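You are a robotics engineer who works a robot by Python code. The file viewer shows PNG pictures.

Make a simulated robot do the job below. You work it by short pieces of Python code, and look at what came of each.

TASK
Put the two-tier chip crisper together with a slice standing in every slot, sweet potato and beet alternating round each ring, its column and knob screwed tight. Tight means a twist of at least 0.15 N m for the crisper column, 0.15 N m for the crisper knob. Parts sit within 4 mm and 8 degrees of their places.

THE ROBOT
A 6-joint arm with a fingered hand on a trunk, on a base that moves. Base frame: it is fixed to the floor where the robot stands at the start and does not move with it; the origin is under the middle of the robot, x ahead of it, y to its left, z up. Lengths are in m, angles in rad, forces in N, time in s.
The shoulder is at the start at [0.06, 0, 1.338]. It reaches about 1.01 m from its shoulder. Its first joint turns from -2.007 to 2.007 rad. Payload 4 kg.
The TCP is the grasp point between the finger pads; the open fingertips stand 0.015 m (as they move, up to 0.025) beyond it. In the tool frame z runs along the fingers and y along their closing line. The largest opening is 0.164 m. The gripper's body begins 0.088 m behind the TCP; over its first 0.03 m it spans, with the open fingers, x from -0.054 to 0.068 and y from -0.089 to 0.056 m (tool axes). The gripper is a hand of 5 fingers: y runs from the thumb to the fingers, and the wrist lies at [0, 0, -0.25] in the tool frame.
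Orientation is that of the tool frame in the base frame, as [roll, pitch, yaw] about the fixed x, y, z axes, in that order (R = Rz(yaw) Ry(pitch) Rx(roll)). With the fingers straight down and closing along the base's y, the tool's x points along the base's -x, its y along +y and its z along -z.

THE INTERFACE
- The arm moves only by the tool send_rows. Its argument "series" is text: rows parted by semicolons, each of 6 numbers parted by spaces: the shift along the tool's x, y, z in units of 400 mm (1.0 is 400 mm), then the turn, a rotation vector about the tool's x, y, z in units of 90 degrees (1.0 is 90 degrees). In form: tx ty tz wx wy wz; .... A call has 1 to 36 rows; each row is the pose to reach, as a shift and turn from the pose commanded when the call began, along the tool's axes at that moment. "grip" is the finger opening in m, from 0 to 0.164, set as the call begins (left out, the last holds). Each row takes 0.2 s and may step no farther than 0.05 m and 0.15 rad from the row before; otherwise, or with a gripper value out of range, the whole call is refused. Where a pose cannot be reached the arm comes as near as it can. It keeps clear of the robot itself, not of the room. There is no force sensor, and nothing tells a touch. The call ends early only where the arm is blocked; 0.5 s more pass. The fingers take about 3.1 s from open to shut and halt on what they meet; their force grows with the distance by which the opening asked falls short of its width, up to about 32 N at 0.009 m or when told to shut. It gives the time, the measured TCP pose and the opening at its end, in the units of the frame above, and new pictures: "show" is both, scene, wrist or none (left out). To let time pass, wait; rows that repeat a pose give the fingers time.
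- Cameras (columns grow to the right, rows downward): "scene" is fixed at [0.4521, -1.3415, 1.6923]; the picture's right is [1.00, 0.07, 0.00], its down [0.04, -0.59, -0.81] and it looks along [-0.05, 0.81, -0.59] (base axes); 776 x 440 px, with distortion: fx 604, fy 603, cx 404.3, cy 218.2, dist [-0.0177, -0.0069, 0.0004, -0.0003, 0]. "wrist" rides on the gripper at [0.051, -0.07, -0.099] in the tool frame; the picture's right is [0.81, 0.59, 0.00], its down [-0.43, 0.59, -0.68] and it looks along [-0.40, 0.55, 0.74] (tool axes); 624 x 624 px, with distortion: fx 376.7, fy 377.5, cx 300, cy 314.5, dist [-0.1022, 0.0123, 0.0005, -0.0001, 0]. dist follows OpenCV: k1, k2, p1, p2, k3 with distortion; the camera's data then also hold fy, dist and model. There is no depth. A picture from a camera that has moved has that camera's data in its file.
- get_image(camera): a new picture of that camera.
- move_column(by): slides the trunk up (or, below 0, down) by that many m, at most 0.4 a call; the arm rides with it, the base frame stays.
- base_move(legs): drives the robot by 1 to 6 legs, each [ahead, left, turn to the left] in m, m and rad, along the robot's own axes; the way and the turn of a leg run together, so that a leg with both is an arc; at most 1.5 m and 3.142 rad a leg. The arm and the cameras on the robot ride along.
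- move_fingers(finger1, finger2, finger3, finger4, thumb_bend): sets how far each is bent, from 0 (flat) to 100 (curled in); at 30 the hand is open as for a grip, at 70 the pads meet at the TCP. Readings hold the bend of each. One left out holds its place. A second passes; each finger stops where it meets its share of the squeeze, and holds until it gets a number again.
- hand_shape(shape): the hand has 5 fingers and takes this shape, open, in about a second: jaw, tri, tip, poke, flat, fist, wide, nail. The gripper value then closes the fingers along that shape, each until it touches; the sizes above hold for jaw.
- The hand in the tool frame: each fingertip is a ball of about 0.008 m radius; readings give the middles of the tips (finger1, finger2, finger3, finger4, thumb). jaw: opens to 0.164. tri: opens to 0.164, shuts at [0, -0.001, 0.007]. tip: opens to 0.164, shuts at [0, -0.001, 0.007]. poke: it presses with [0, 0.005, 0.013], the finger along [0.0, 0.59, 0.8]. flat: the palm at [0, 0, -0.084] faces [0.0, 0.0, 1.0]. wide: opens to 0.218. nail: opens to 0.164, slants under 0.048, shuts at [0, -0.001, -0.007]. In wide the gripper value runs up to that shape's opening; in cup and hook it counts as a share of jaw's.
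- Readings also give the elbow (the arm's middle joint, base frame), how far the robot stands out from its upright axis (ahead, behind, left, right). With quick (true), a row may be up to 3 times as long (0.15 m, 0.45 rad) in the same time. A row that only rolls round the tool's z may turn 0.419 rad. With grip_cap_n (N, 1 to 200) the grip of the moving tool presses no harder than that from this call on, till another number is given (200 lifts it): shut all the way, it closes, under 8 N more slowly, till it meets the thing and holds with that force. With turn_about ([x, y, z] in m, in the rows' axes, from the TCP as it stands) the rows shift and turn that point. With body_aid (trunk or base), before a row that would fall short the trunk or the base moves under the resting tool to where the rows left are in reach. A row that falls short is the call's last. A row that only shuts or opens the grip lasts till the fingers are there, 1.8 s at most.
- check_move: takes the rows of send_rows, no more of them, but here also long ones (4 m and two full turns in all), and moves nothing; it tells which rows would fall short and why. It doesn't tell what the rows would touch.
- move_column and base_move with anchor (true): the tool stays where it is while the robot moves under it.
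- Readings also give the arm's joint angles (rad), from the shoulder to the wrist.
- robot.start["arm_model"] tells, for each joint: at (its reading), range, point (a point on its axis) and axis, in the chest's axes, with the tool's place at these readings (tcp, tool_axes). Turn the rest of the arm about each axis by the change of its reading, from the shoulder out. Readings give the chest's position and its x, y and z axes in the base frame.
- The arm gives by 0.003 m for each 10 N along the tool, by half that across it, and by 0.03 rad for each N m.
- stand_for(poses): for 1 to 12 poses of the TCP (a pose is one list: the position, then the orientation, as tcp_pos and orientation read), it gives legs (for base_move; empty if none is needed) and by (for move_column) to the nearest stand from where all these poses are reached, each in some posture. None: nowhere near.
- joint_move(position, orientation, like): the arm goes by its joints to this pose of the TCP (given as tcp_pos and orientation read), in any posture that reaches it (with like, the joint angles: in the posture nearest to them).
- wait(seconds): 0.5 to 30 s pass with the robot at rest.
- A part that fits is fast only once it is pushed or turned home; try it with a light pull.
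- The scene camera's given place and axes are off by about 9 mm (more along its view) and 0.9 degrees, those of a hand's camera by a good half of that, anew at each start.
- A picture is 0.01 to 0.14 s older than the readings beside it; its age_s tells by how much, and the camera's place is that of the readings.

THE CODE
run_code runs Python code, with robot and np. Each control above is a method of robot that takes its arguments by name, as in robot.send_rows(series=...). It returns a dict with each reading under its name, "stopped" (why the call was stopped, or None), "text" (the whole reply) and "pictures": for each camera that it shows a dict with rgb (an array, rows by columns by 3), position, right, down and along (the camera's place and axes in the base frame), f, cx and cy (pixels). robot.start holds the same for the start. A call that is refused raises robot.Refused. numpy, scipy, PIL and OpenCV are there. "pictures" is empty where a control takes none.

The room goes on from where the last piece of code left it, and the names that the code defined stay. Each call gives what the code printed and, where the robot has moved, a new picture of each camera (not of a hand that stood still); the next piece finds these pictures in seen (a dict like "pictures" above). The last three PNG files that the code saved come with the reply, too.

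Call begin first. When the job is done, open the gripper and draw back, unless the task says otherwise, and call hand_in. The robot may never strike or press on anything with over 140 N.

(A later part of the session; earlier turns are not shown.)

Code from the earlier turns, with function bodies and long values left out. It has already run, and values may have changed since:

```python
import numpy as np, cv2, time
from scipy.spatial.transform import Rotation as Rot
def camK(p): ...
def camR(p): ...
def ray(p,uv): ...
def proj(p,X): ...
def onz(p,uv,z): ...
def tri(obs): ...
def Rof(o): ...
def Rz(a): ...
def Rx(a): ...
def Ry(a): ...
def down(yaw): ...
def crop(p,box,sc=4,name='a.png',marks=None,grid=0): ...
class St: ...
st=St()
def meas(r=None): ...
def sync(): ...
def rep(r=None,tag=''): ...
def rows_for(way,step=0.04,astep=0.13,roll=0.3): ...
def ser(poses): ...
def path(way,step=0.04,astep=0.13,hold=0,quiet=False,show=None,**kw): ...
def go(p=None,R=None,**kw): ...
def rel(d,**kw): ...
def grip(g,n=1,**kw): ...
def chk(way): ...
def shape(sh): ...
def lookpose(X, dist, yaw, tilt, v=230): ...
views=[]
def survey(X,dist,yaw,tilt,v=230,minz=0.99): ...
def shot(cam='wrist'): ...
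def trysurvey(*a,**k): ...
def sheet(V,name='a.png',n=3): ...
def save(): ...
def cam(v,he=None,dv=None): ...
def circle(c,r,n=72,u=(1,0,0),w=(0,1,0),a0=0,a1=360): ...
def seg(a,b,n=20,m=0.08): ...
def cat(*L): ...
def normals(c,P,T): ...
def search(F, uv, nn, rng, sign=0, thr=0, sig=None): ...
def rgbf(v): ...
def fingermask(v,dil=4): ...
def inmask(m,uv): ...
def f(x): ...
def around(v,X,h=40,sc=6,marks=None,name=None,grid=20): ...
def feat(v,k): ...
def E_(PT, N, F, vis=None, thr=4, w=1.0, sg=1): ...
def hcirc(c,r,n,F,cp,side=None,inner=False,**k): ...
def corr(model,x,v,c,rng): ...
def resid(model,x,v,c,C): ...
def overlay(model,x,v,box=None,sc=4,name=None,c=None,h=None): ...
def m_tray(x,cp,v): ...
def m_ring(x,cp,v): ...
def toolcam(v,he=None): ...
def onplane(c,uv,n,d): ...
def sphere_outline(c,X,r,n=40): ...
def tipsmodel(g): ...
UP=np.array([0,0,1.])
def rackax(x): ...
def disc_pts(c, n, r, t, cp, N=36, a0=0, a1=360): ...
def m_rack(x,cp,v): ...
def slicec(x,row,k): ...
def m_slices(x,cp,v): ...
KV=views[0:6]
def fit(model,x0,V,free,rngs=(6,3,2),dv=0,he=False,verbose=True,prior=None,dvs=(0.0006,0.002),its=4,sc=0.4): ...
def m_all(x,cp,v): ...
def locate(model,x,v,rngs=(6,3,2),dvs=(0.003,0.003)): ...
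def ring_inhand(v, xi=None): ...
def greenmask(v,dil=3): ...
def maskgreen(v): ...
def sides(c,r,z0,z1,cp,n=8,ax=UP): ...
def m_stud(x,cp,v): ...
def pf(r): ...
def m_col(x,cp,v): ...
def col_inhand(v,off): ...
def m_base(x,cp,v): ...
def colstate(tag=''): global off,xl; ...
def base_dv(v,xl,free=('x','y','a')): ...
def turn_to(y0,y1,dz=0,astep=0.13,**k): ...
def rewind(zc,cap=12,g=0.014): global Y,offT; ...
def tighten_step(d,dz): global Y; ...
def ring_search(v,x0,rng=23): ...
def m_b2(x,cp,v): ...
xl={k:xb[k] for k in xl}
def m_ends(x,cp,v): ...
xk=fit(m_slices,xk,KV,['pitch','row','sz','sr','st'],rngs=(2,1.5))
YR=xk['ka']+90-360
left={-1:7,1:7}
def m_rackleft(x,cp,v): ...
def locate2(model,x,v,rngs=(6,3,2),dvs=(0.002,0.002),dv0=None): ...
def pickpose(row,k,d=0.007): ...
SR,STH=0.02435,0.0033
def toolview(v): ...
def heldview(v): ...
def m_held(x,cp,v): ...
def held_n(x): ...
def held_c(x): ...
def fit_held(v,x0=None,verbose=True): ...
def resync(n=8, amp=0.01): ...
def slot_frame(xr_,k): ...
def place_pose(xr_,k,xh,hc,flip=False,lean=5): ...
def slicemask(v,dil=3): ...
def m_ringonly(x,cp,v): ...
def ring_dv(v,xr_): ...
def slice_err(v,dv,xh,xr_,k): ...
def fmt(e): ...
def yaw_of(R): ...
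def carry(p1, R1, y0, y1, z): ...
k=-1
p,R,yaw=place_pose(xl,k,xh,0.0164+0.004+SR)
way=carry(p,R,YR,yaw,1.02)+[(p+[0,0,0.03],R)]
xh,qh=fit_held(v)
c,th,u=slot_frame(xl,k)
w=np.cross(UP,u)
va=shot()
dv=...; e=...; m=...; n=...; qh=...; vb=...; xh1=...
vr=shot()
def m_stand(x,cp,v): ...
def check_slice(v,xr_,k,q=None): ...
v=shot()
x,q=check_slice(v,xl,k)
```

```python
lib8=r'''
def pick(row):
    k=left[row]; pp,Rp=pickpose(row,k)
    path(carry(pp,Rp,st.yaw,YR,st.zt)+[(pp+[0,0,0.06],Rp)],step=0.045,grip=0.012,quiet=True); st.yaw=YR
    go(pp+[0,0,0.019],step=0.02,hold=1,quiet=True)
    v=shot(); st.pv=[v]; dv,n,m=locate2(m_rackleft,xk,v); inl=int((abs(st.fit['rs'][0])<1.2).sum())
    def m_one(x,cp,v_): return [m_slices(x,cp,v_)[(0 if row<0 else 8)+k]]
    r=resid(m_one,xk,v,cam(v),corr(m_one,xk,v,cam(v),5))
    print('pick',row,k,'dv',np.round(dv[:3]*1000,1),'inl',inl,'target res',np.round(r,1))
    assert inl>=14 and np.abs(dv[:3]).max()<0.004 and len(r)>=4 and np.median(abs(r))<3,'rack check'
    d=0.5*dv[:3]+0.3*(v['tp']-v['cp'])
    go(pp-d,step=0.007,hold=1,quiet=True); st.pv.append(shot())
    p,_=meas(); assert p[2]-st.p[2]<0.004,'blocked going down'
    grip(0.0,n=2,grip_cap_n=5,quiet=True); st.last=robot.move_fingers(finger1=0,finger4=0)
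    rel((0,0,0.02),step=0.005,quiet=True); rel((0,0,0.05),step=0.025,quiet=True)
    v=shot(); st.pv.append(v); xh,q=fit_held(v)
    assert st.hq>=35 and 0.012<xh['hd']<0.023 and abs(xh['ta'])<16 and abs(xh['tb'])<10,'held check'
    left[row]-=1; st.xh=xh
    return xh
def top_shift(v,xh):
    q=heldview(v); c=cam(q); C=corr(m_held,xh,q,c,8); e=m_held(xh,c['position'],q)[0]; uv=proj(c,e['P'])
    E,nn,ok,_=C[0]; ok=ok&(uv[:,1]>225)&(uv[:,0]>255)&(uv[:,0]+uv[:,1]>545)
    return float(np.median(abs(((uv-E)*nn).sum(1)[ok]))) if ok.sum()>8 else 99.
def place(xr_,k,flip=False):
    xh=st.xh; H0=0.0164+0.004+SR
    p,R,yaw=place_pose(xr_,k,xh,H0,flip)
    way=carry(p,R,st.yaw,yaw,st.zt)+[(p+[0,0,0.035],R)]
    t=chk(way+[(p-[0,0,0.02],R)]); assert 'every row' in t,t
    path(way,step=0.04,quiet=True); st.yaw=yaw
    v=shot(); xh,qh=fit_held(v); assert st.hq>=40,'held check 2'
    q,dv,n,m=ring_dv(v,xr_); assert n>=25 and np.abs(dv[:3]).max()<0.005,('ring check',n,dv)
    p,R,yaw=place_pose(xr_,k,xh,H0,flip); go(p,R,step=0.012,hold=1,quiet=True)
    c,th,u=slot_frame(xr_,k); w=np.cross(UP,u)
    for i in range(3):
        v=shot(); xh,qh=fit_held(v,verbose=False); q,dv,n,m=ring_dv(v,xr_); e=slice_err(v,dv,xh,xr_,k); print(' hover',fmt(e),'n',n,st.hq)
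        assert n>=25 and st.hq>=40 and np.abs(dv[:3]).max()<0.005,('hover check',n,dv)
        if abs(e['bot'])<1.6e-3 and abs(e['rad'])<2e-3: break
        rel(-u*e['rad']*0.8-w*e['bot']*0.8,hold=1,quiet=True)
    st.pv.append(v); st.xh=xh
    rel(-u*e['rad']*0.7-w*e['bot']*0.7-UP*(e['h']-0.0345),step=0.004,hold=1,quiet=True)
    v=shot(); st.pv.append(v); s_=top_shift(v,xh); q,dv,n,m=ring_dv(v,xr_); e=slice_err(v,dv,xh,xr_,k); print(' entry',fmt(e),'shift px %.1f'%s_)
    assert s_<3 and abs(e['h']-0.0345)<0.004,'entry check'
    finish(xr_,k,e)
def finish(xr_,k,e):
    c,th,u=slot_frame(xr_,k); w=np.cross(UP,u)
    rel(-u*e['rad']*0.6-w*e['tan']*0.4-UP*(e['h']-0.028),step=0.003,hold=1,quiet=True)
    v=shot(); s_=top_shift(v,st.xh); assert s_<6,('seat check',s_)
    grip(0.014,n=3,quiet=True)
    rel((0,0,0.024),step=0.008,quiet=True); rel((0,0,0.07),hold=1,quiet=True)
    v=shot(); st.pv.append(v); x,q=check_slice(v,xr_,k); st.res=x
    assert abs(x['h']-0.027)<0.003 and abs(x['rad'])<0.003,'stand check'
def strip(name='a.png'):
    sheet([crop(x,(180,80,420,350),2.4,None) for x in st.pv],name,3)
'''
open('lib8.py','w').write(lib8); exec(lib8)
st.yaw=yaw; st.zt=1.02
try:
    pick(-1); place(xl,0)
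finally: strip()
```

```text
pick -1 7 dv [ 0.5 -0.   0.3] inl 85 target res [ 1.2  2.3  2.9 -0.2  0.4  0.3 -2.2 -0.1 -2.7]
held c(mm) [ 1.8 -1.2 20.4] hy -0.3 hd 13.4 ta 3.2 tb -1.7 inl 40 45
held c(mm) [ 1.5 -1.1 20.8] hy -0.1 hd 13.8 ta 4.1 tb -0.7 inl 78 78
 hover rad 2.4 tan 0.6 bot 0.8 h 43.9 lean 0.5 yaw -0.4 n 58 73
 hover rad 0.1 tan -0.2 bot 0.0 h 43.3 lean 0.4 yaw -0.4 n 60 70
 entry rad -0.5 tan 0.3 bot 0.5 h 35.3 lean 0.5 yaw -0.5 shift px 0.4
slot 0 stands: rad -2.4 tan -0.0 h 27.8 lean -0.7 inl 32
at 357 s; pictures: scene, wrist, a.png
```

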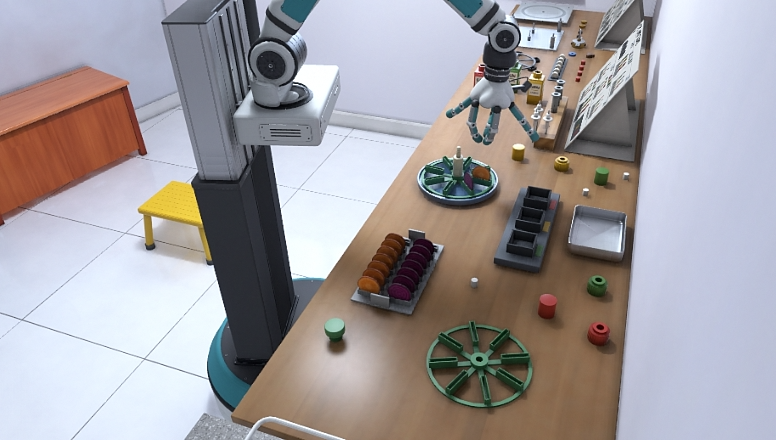

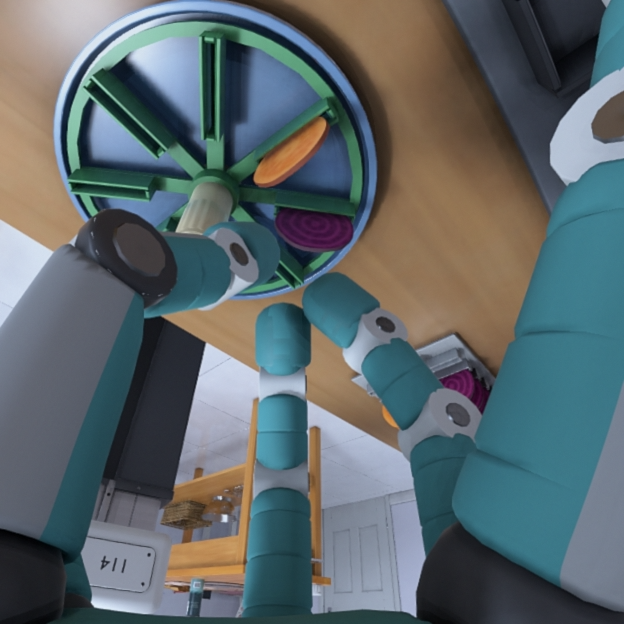

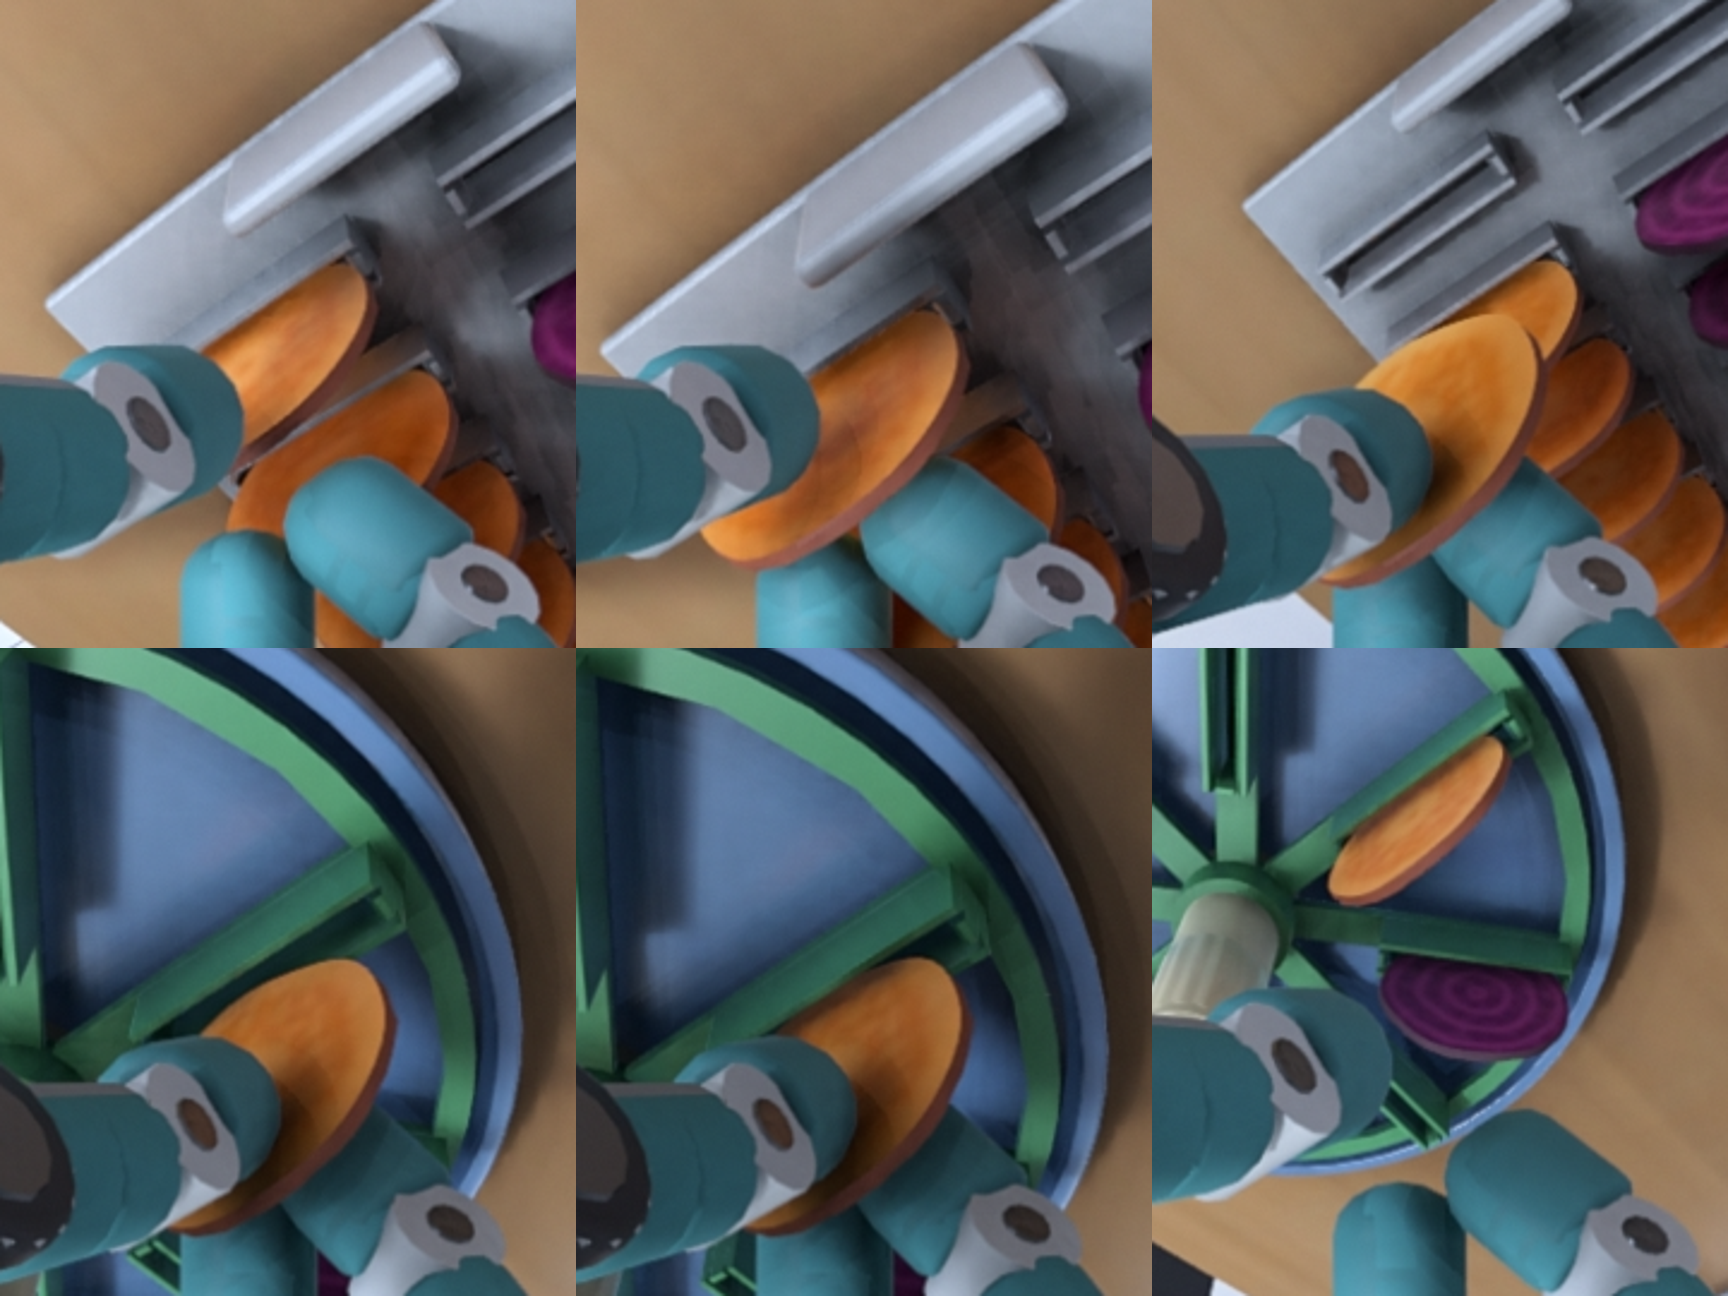

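```python
c,u,w=rackax(xk)
import collections
prof={}
for row in (-1,1):
    for k in range(8):
        acc=collections.defaultdict(list)
        for v in KV[1:]+[views[i] for i in (7,16)]:
            cc=cam(v,None,v.get('dv2',v.get('dv'))); cp=cc['position']
            C=slicec(xk,row,k); PT,O=disc_pts(C,u,SR,STH,cp,19,0,180)
            vd=(cp-PT[0])/np.linalg.norm(cp-PT[0],axis=1)[:,None]
            uv,nn=normals(cc,*PT); E,ok=search(feat(v,'rgb'),uv,nn,2.0,0,6)
            g=((proj(cc,PT[0]+O*1e-3)-uv)*nn).sum(1); d=((E-uv)*nn).sum(1)/g
            for j in np.where(ok&(abs(g)>0.6)&~inmask(feat(v,'mask'),uv))[0]: acc[j].append(d[j])
        prof[row,k]=[np.median(acc[j]) if acc[j] else np.nan for j in range(19)]
        print(row,k,np.round(prof[row,k],1))
```

```text
-1 0 [-0.7  0.2  1.3 -0.4 -0.7 -0.9 -1.5 -1.8 -2.4 -2.2 -1.8 -1.3 -1.6 -0.9 -0.6 -0.1  0.1  0.1  0.5]
-1 1 [-0.  -0.1 -0.  -0.9 -1.  -0.2 -0.3 -0.6 -0.4 -0.3  0.7 -0.9 -0.8 -1.3 -0.5 -0.2  0.1  0.2 -0.2]
-1 2 [-0.1 -0.2 -0.  -0.8 -1.1  0.3 -0.1 -0.4 -0.4  0.2 -0.3 -0.1 -0.9 -1.3 -0.6  0.   0.   0.2  0.3]
-1 3 [-0.1 -0.5 -0.8 -1.1  0.1  0.9  0.6  0.1 -0.1 -0.2  0.1 -0.4 -0.2 -0.5 -0.7 -0.2  0.2  0.1  0.3]
-1 4 [-0.1 -0.2  0.4  0.8  0.6  0.9  0.5  0.5  0.8  1.1  0.6 -1.4 -1.  -0.7 -0.2 -0.2  0.2  0.   0.8]
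-1 5 [ 0.1 -0.6  0.8  1.1  1.3  1.6 -0.4  1.1  1.3  1.3 -0.  -0.3 -0.3 -0.8 -0.5 -0.3  0.2  0.4 -0.1]
-1 6 [-0.5 -1.1 -0.2  1.1  1.5 -0.2 -0.6  1.1 -0.5 -0.5 -1.3 -1.5 -1.2 -1.1 -0.5 -0.3  0.3  0.3 -0. ]
-1 7 [ 0.  -0.   0.5  0.2 -0.4  0.9 -2.4 -2.6 -0.8 -1.6 -1.8 -1.4 -1.2 -1.2 -0.8 -0.9 -0.4  0.1  0.9]
1 0 [-0.1  0.   0.   0.  -0.3 -0.  -0.4 -0.7 -0.5 -0.8 -0.7 -0.2 -0.  -0.8 -0.5 -0.2  0.1  0.4  0.5]
1 1 [-0.1 -0.2 -0.3  0.2  0.1 -0.8 -0.2 -0.7 -0.6 -0.4 -0.3 -0.2  0.1 -0.5 -0.3  0.2  0.4  0.6  0.4]
1 2 [-0.1 -0.2  0.1 -0.3 -0.5 -0.7 -0.2 -0.8 -0.6 -0.5 -0.4 -0.2  0.1 -0.2 -0.8  0.1  0.1 -0.2  0.3]
1 3 [ 0.1  0.1 -0.   0.2 -0.2 -0.1 -0.2 -0.2  0.6  0.6  0.1  0.6  0.   0.1 -0.1 -0.   0.2  0.2  0.7]
1 4 [-0.4 -0.3  0.   0.2  0.  -0.2 -0.2  0.8  0.3 -1.   2.   0.  -0.2 -1.1 -0.2 -0.1  0.3  0.3  0. ]
1 5 [ 0.4  0.4 -0.2 -0.1  0.3  0.3  1.   0.4  0.2  0.1  0.7  0.  -0.2 -0.1 -0.2 -0.3 -0.3  0.4  0.7]
1 6 [-0.4 -0.8 -1.6 -0.3  0.8 -0.3  0.8  0.7 -0.9 -0.9 -0.7 -0.3  0.5 -0.1 -0.3 -0.  -0.9  0.2  0.3]
1 7 [-0.1  0.8  0.4  0.5  0.1 -0.6 -0.8 -1.2 -1.6 -0.7  0.3  0.5 -0.  -0.2 -0.6 -0.4 -0.3  0.8  0.8]
at 357 s; pictures: none, as the robot has not moved
```

```python
lib9=r'''
def fit_held(v,x0=None,verbose=True):
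    q=heldview(v); best=None; hx,hd=st.hprior
    for ta in (-8,0,8,16):
        x=dict(hx=hx,hy=-0.0005,hd=hd,ta=float(ta),tb=0.)
        x=fit(m_held,x,[q],list(x),rngs=(9,5,4),verbose=False,its=3,prior={'hy':(-0.0005,0.00012),'hx':(hx,0.00012),'hd':(hd,0.00012),'tb':(-1,0.4),'ta':(0,15)},sc=2.5)
        r=st.fit['rs'][0]; s_=(abs(r)<3).sum()
        if best is None or s_>best[0]: best=(s_,x,len(r),np.median(abs(r)))
    s_,x,n,md=best
    if verbose: print(' held c(mm)',np.round(held_c(x)*1000,1),'hy %.1f hd %.1f ta %.1f tb %.1f'%(x['hy']*1000,x['hd']*1000,x['ta'],x['tb']),'inl',s_,n,'mad %.1f'%md)
    st.hq=s_
    return x,q
def grasp_prior(v,row,k):
    dv,n,m=locate2(m_rackleft,xk,v); d=0.7*dv[:3]+0.3*(v['tp']-v['cp'])
    c=v['cR'].T@(slicec(xk,row,k)-v['cp']-d); st.hprior=(c[0],c[2]-0.007); print(' at grasp: slice in tool',np.round(c*1000,1),'n',n,'mad %.2f'%m)
def top_shift(v,vref,xh):
    out=[]
    for vv in (v,vref):
        q=heldview(vv); c=cam(q); C=corr(m_held,xh,q,c,8); e=m_held(xh,c['position'],q)[0]; uv=proj(c,e['P'])
        E,nn,ok,_=C[0]; out.append((((uv-E)*nn).sum(1),ok&(uv[:,1]>225)&(uv[:,0]>255)&(uv[:,0]+uv[:,1]>545)))
    ok=out[0][1]&out[1][1]
    return float(np.median(abs(out[0][0]-out[1][0])[ok])) if ok.sum()>8 else 99.
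'''
exec(lib9)
lib8=lib8.replace("st.pv.append(shot())\n","st.pv.append(shot()); grasp_prior(st.pv[-1],row,k)\n").replace("def top_shift(v,xh):","def top_shift_old(v,xh):").replace("st.pv.append(v); st.xh=xh\n","st.pv.append(v); st.xh=xh; st.vref=v\n").replace("top_shift(v,xh); q","top_shift(v,st.vref,xh); q").replace("top_shift(v,st.xh)","top_shift(v,st.vref,st.xh)")
exec(lib8)
left[-1]=7; grasp_prior(st.pv[1],-1,7); left[-1]=6
xh,q=fit_held(st.pv[3]); overlay(m_held,xh,q,box=(200,170,380,350),sc=5,name='b.png')
try:
    pick(1); place(xl,1)
finally: strip()
```

```text
at grasp: slice in tool [ 0.7 -0.3 23.8] n 68 mad 0.29
 held c(mm) [ 0.9 -0.4 22.8] hy 0.8 hd 15.9 ta 4.1 tb -0.2 inl 79 79 mad 0.7
pick 1 6 dv [1.8 0.3 0.1] inl 67 target res [ 1.8  2.8  0.3  0.4 -2.9 -0.2  0.7  0.1 -0.1  1.6  0.4]
 at grasp: slice in tool [-0.5 -0.3 24.6] n 67 mad 0.21
 held c(mm) [-0.3 -1.1 24.4] hy -0.1 hd 17.4 ta 3.2 tb -0.4 inl 56 60 mad 0.6
 held c(mm) [ 0.1 -1.  24.3] hy 0.0 hd 17.4 ta 3.4 tb 0.4 inl 76 76 mad 0.7
 hover rad 1.7 tan -0.5 bot -0.4 h 44.7 lean 0.2 yaw 0.4 n 64 76
 entry rad -0.1 tan -0.2 bot -0.1 h 34.3 lean 0.2 yaw 0.3 shift px 0.1
slot 1 stands: rad -1.9 tan 0.6 h 27.3 lean -0.3 inl 31
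at 378 s; pictures: scene, wrist, b.png, a.png
```

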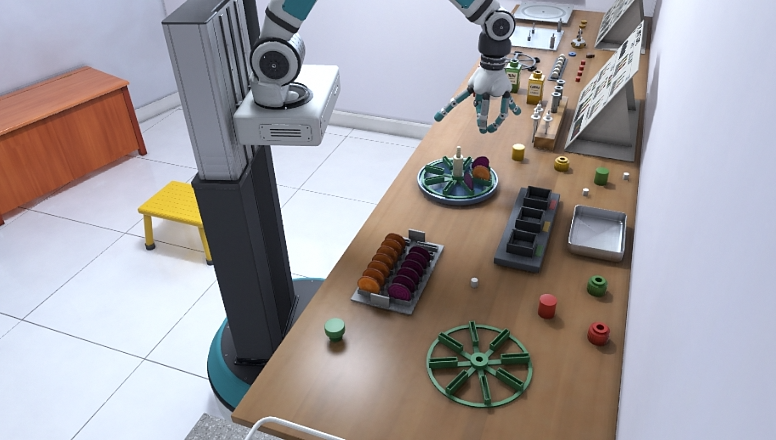

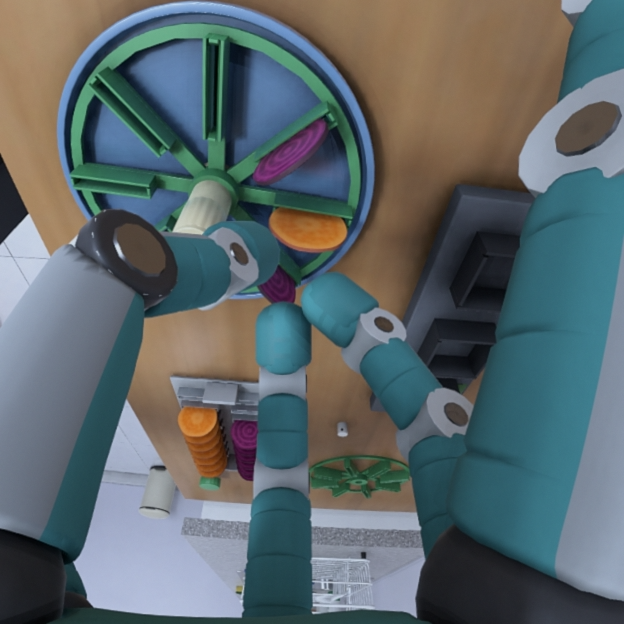

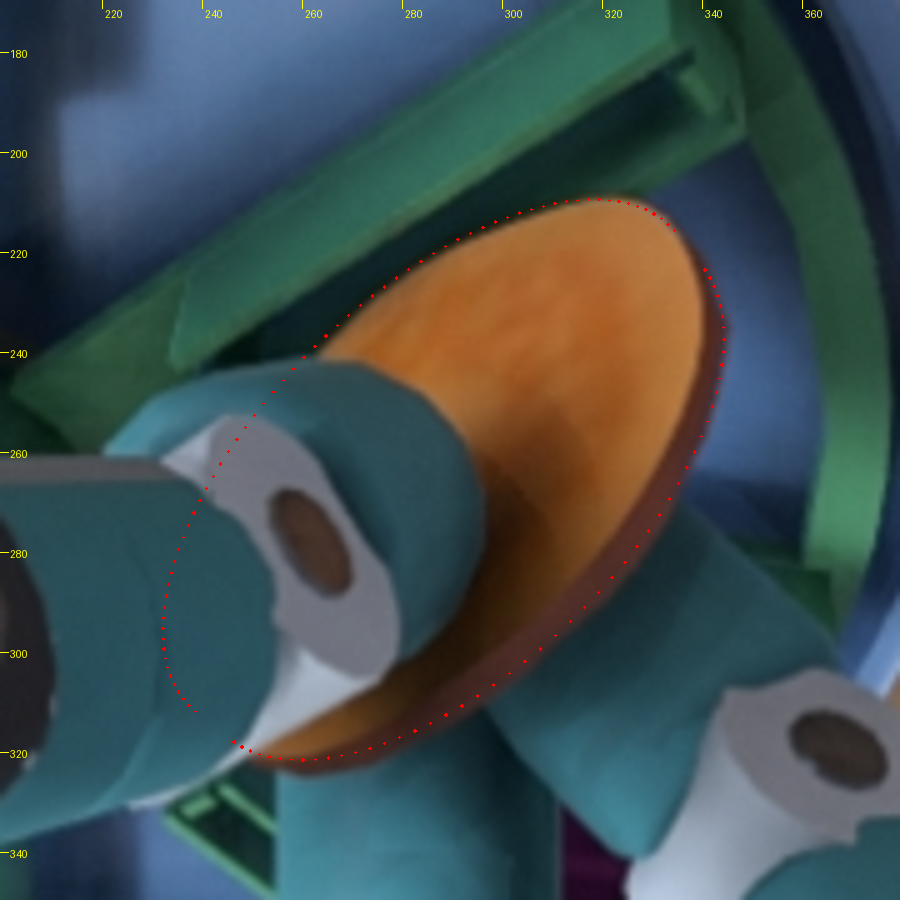

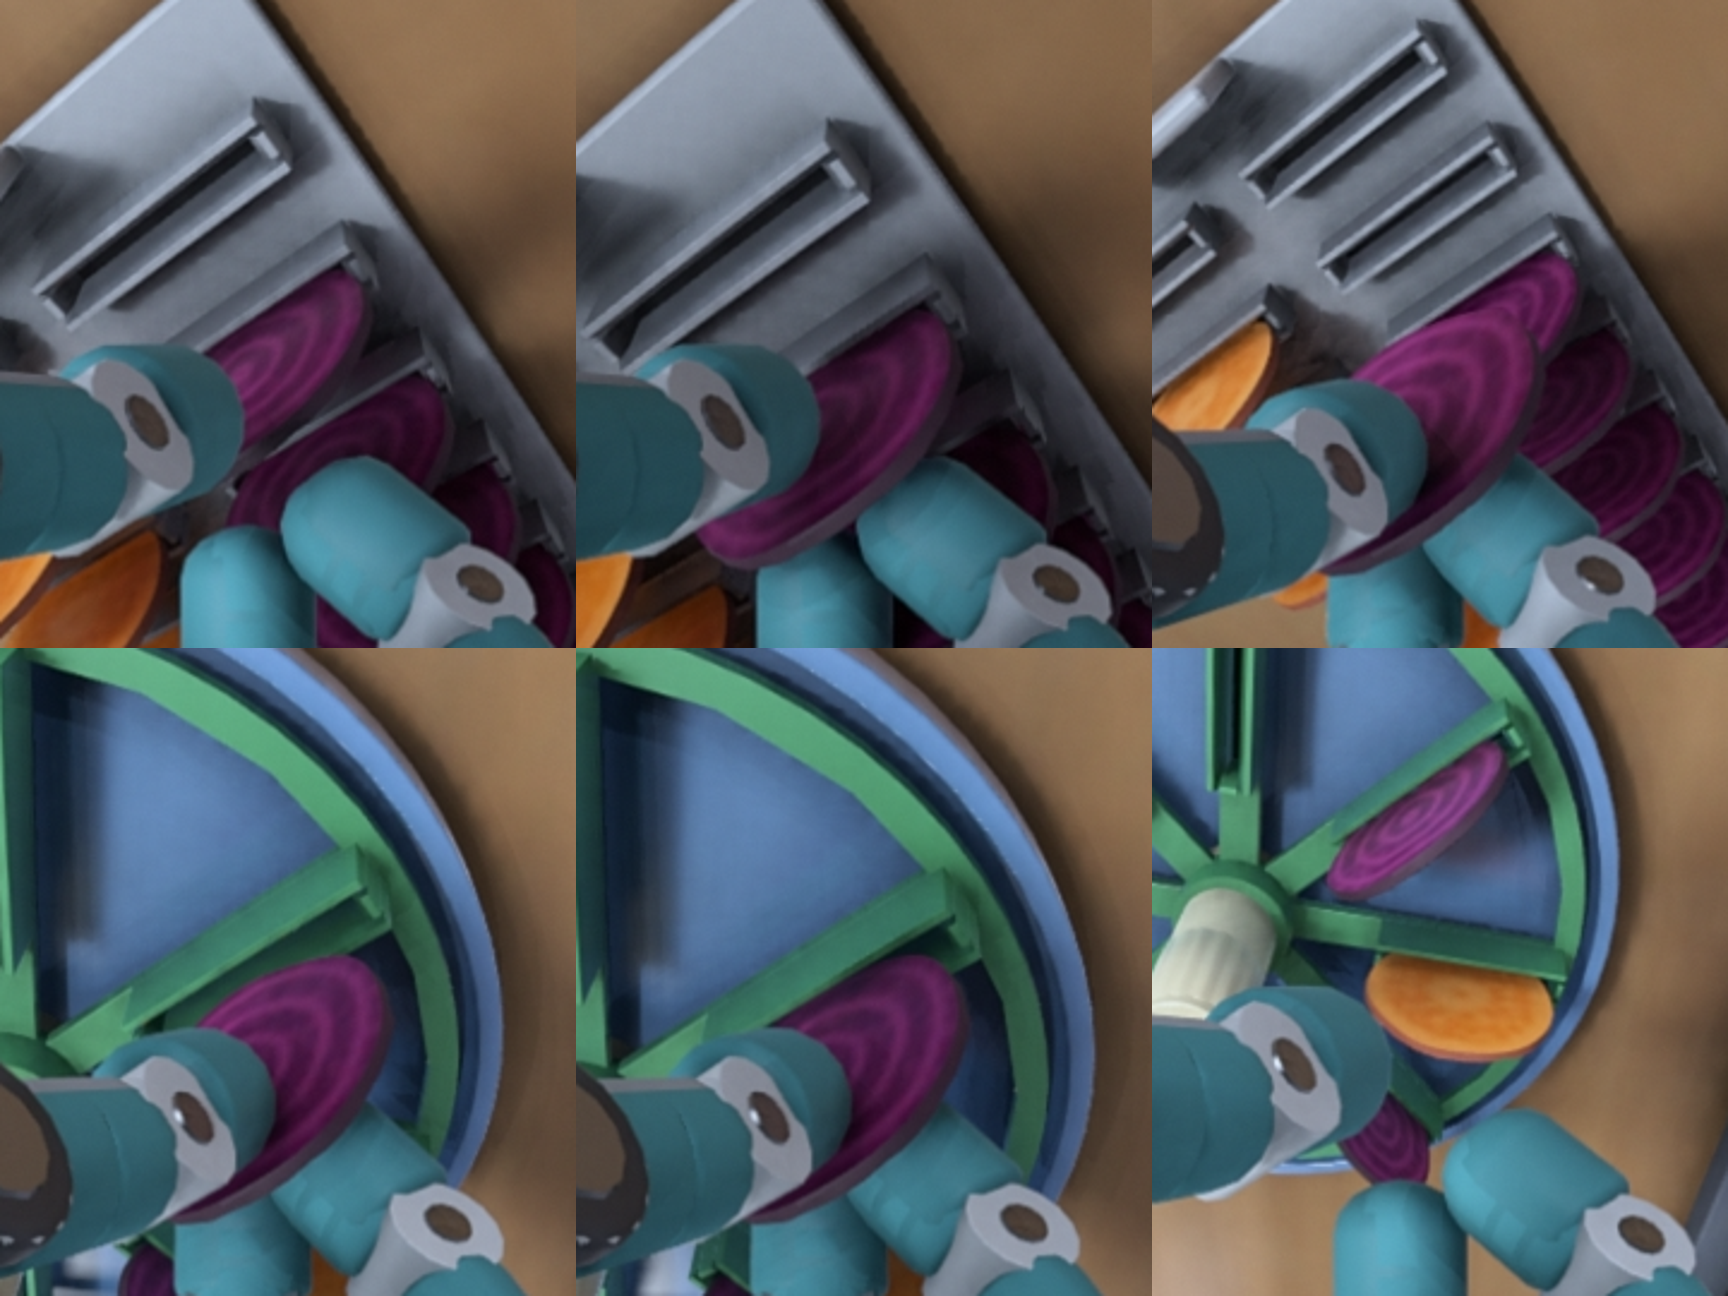

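```python
lib8=lib8.replace("    grip(0.014,n=3,quiet=True)\n","    q,dv,n,m=ring_dv(v,xr_); print(' seat',fmt(slice_err(v,dv,st.xh,xr_,k)))\n    grip(0.014,n=3,quiet=True); check_slice(shot(),xr_,k)\n")
exec(lib8)
try:
    pick(-1); place(xl,2); strip('b.png')
    pick(1); place(xl,3)
finally: strip()
```

```text
pick -1 6 dv [ 1.8  0.6 -0.9] inl 83 target res [ 0.4  0.8  0.7  0.5  0.1 -0.4 -0.7 -0.6 -0.7 -0.9  0.4  2.4]
 at grasp: slice in tool [ 0.3 -2.  24.8] n 59 mad 0.29
 held c(mm) [ 0.3 -1.2 24.3] hy 0.1 hd 17.3 ta 4.4 tb -1.0 inl 43 44 mad 0.8
 held c(mm) [ 0.3 -1.  24.2] hy 0.2 hd 17.2 ta 4.1 tb -0.8 inl 73 73 mad 0.5
 hover rad 1.1 tan 0.3 bot 0.2 h 44.4 lean -0.2 yaw 0.5 n 60 77
 entry rad 0.2 tan -0.2 bot -0.3 h 35.1 lean -0.1 yaw 0.5 shift px 0.0
 seat rad -0.0 tan -0.3 bot -0.4 h 27.4 lean -0.1 yaw 0.4
slot 2 stands: rad -1.9 tan 0.3 h 27.2 lean -0.4 inl 15
slot 2 stands: rad -1.7 tan 0.6 h 28.6 lean -0.2 inl 35
pick 1 5 dv [ 1.5 -0.3 -0.1] inl 83 target res [ 0.2  0.6  0.6  0.  -0.2  1.3  0.6  0.7  0.7 -1.5  1.4]
 at grasp: slice in tool [-0.5 -1.1 24.3] n 81 mad 0.16
 held c(mm) [-0.4 -1.  24.3] hy -0.6 hd 17.3 ta 1.5 tb -1.1 inl 54 57 mad 0.6
 held c(mm) [-0.2 -0.5 24.3] hy -0.4 hd 17.3 ta 0.3 tb 0.1 inl 71 71 mad 0.5
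 hover rad 0.5 tan 0.9 bot 1.1 h 43.4 lean 0.4 yaw -0.1 n 64 74
 entry rad -0.1 tan -0.5 bot -0.3 h 35.6 lean 0.4 yaw -0.2 shift px 0.1
 seat rad -0.4 tan -0.6 bot -0.4 h 27.6 lean 0.5 yaw -0.1
slot 3 stands: rad -0.6 tan 0.1 h 28.3 lean -0.0 inl 13
slot 3 stands: rad -0.5 tan 0.0 h 28.5 lean 0.0 inl 33
at 421 s; pictures: scene, wrist, b.png, a.png
```

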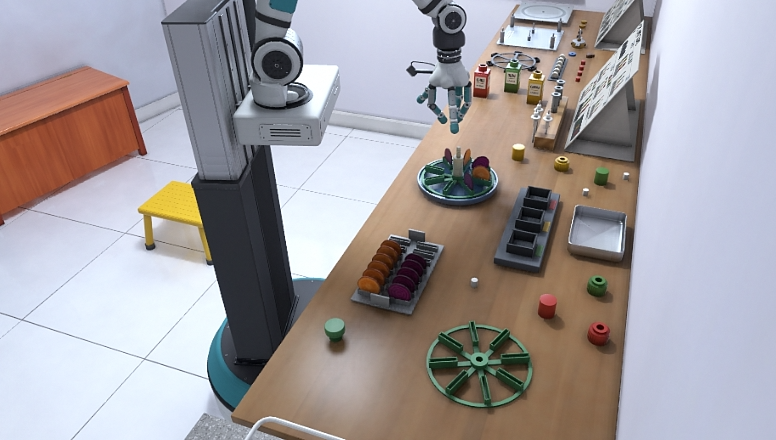

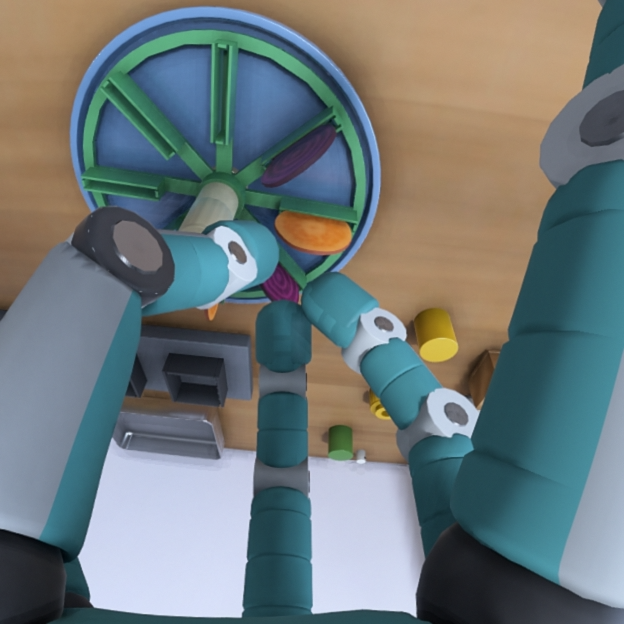

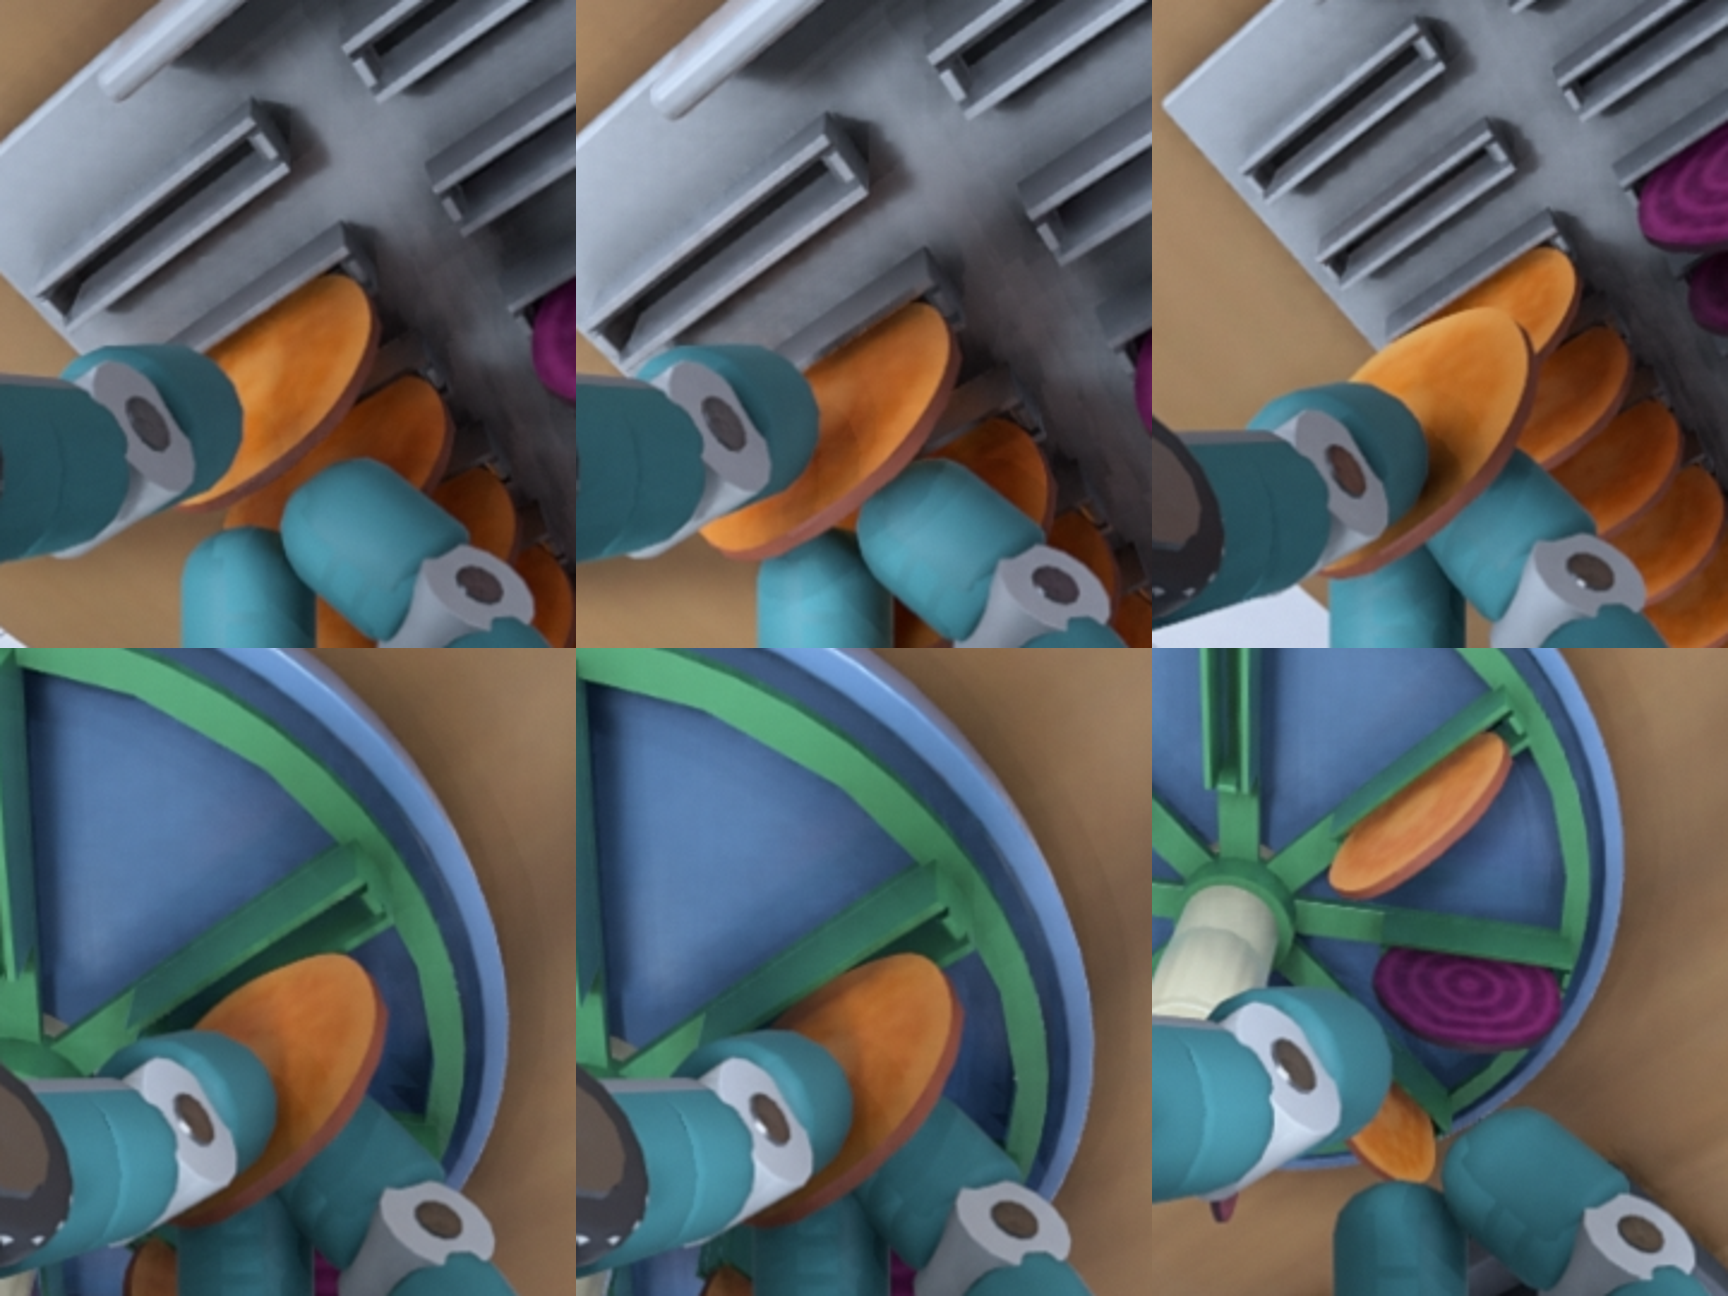

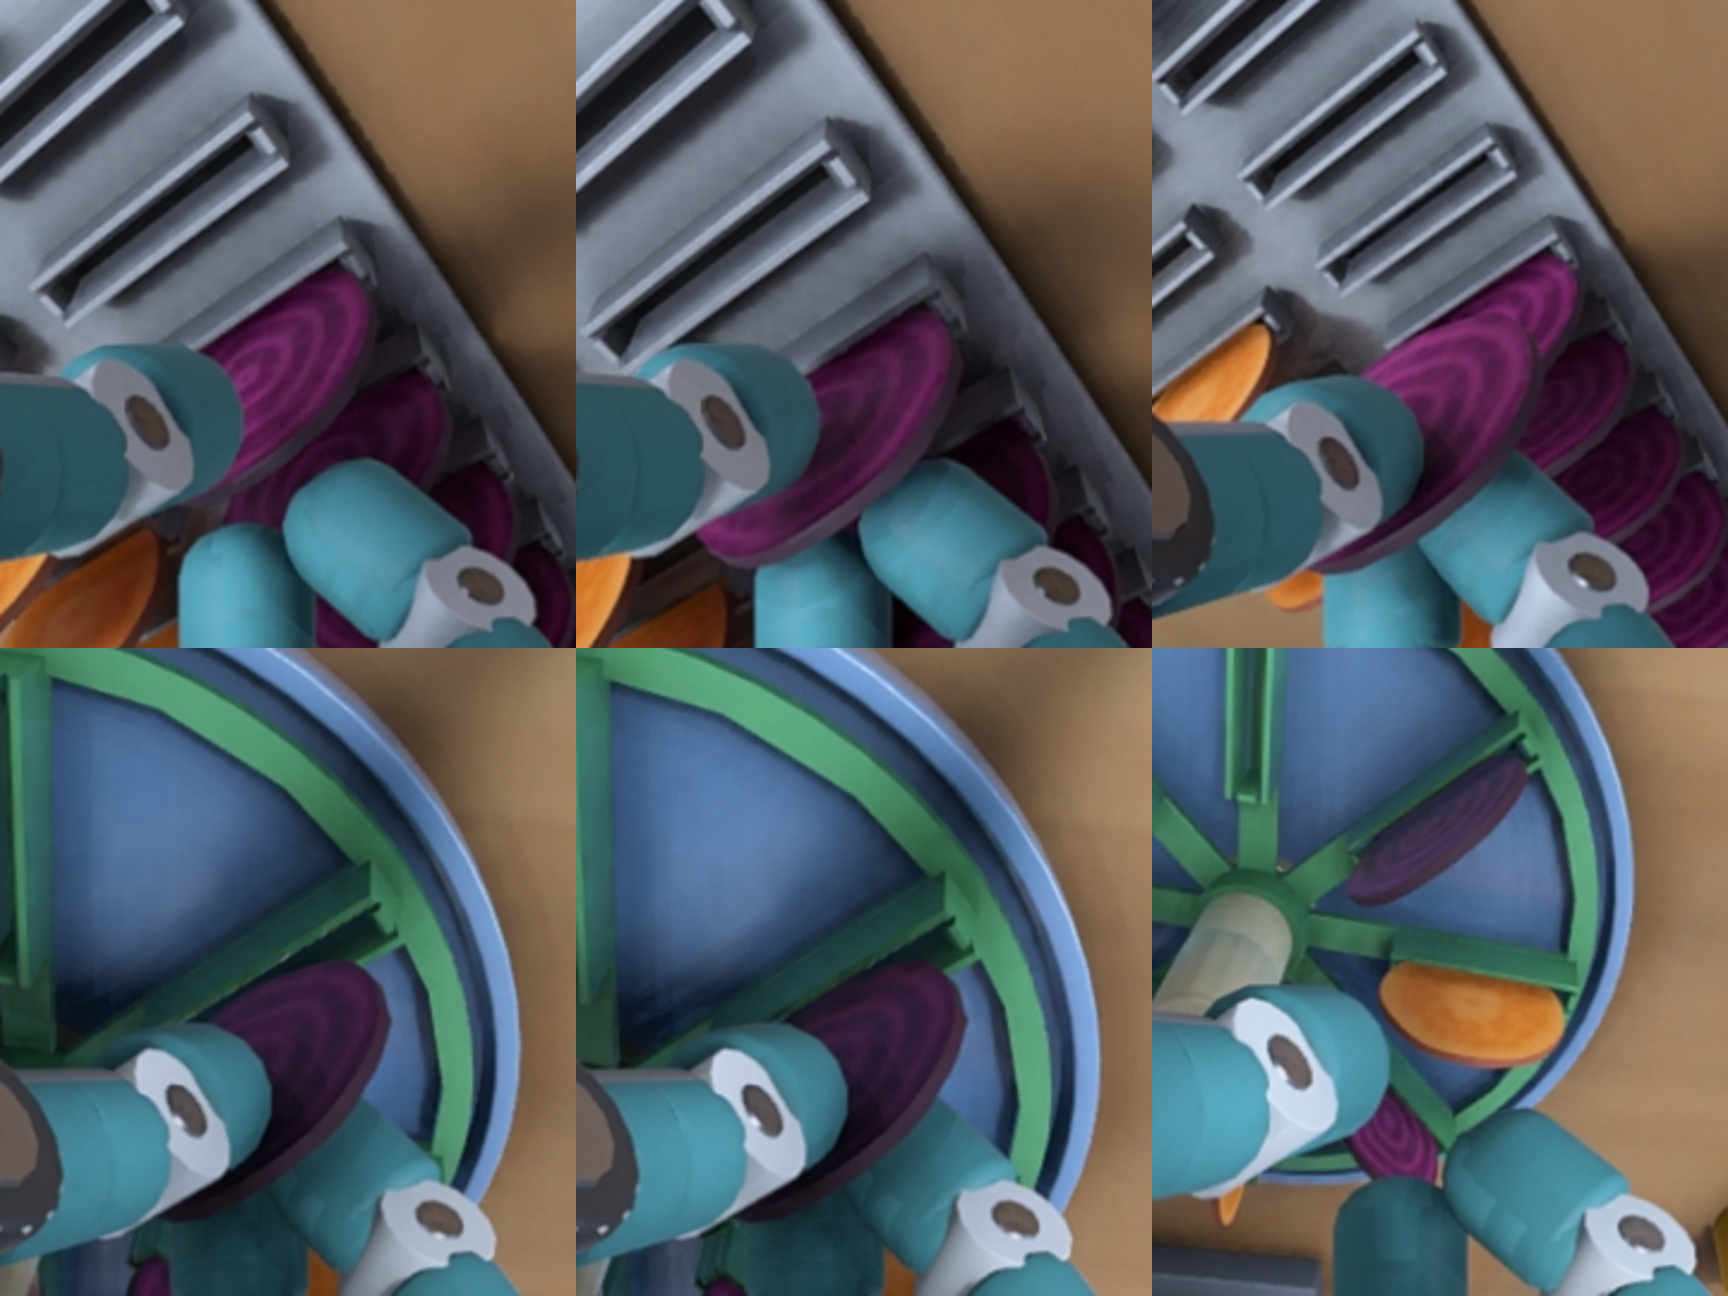

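```python
_slice_err=slice_err
def slice_err(*a):
    e=_slice_err(*a); e['rad']-=0.0008; return e
try:
    pick(-1); place(xl,4); strip('b.png')
    pick(1); place(xl,5)
finally: strip()
```

```text
pick -1 5 dv [ 1.2 -0.2  0.2] inl 92 target res [ 0.4  0.8  0.8  0.6  0.2 -0.2 -0.5 -0.4 -0.3 -1.5  0.5 -2.2]
 at grasp: slice in tool [-0.5 -0.5 24.6] n 71 mad 0.27
 held c(mm) [-0.5 -2.2 24.9] hy -0.9 hd 17.9 ta 4.2 tb -1.6 inl 48 48 mad 0.4
 held c(mm) [-0.6 -2.4 24.5] hy -0.6 hd 17.6 ta 5.9 tb -0.9 inl 74 74 mad 0.4
 hover rad -0.6 tan 0.3 bot 0.5 h 43.9 lean 0.7 yaw -0.1 n 30 77
 entry rad -1.2 tan -0.2 bot 0.1 h 34.6 lean 0.7 yaw -0.0 shift px 0.0
 seat rad -0.6 tan 0.4 bot 0.8 h 28.9 lean 0.9 yaw -0.0
slot 4 stands: rad -0.9 tan 0.1 h 27.2 lean -0.2 inl 21
slot 4 stands: rad -0.7 tan 0.5 h 27.8 lean 0.5 inl 35
pick 1 4 dv [ 1.1  0.4 -0.3] inl 59 target res [ 0.3  0.5  0.3 -0.2 -0.8 -0.1 -1.8 -0.2 -1.7 -1.8  1.1 -1.6]
 at grasp: slice in tool [ 0.1 -1.8 23.9] n 68 mad 0.18
 held c(mm) [-0.1 -1.  23.5] hy -0.0 hd 16.6 ta 3.4 tb -2.0 inl 60 62 mad 0.9
Traceback (most recent call last):
  File "code59", line 7, in <module>
    pick(1); place(xl,5)
             ~~~~~^^^^^^
AssertionError: would fall short: row 5, 6, 7 (row 5: joint 6 at its end (1 is at the shoulder); short by 0.017 m and 0.995 rad; another posture of the arm reaches the last pose; with body_aid the robot looks for a place from which the rows are in reach)
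fingertips at the last pose, as now bent (base frame): [[0.35, -0.097, 0.898], [0.425, -0.022, 0.898], [0.437, -0.018, 0.898], [0.54, -0.023, 0.915], [0.437, -0.035, 0.899]]
at 461 s; pictures: scene, wrist, b.png, a.png
```

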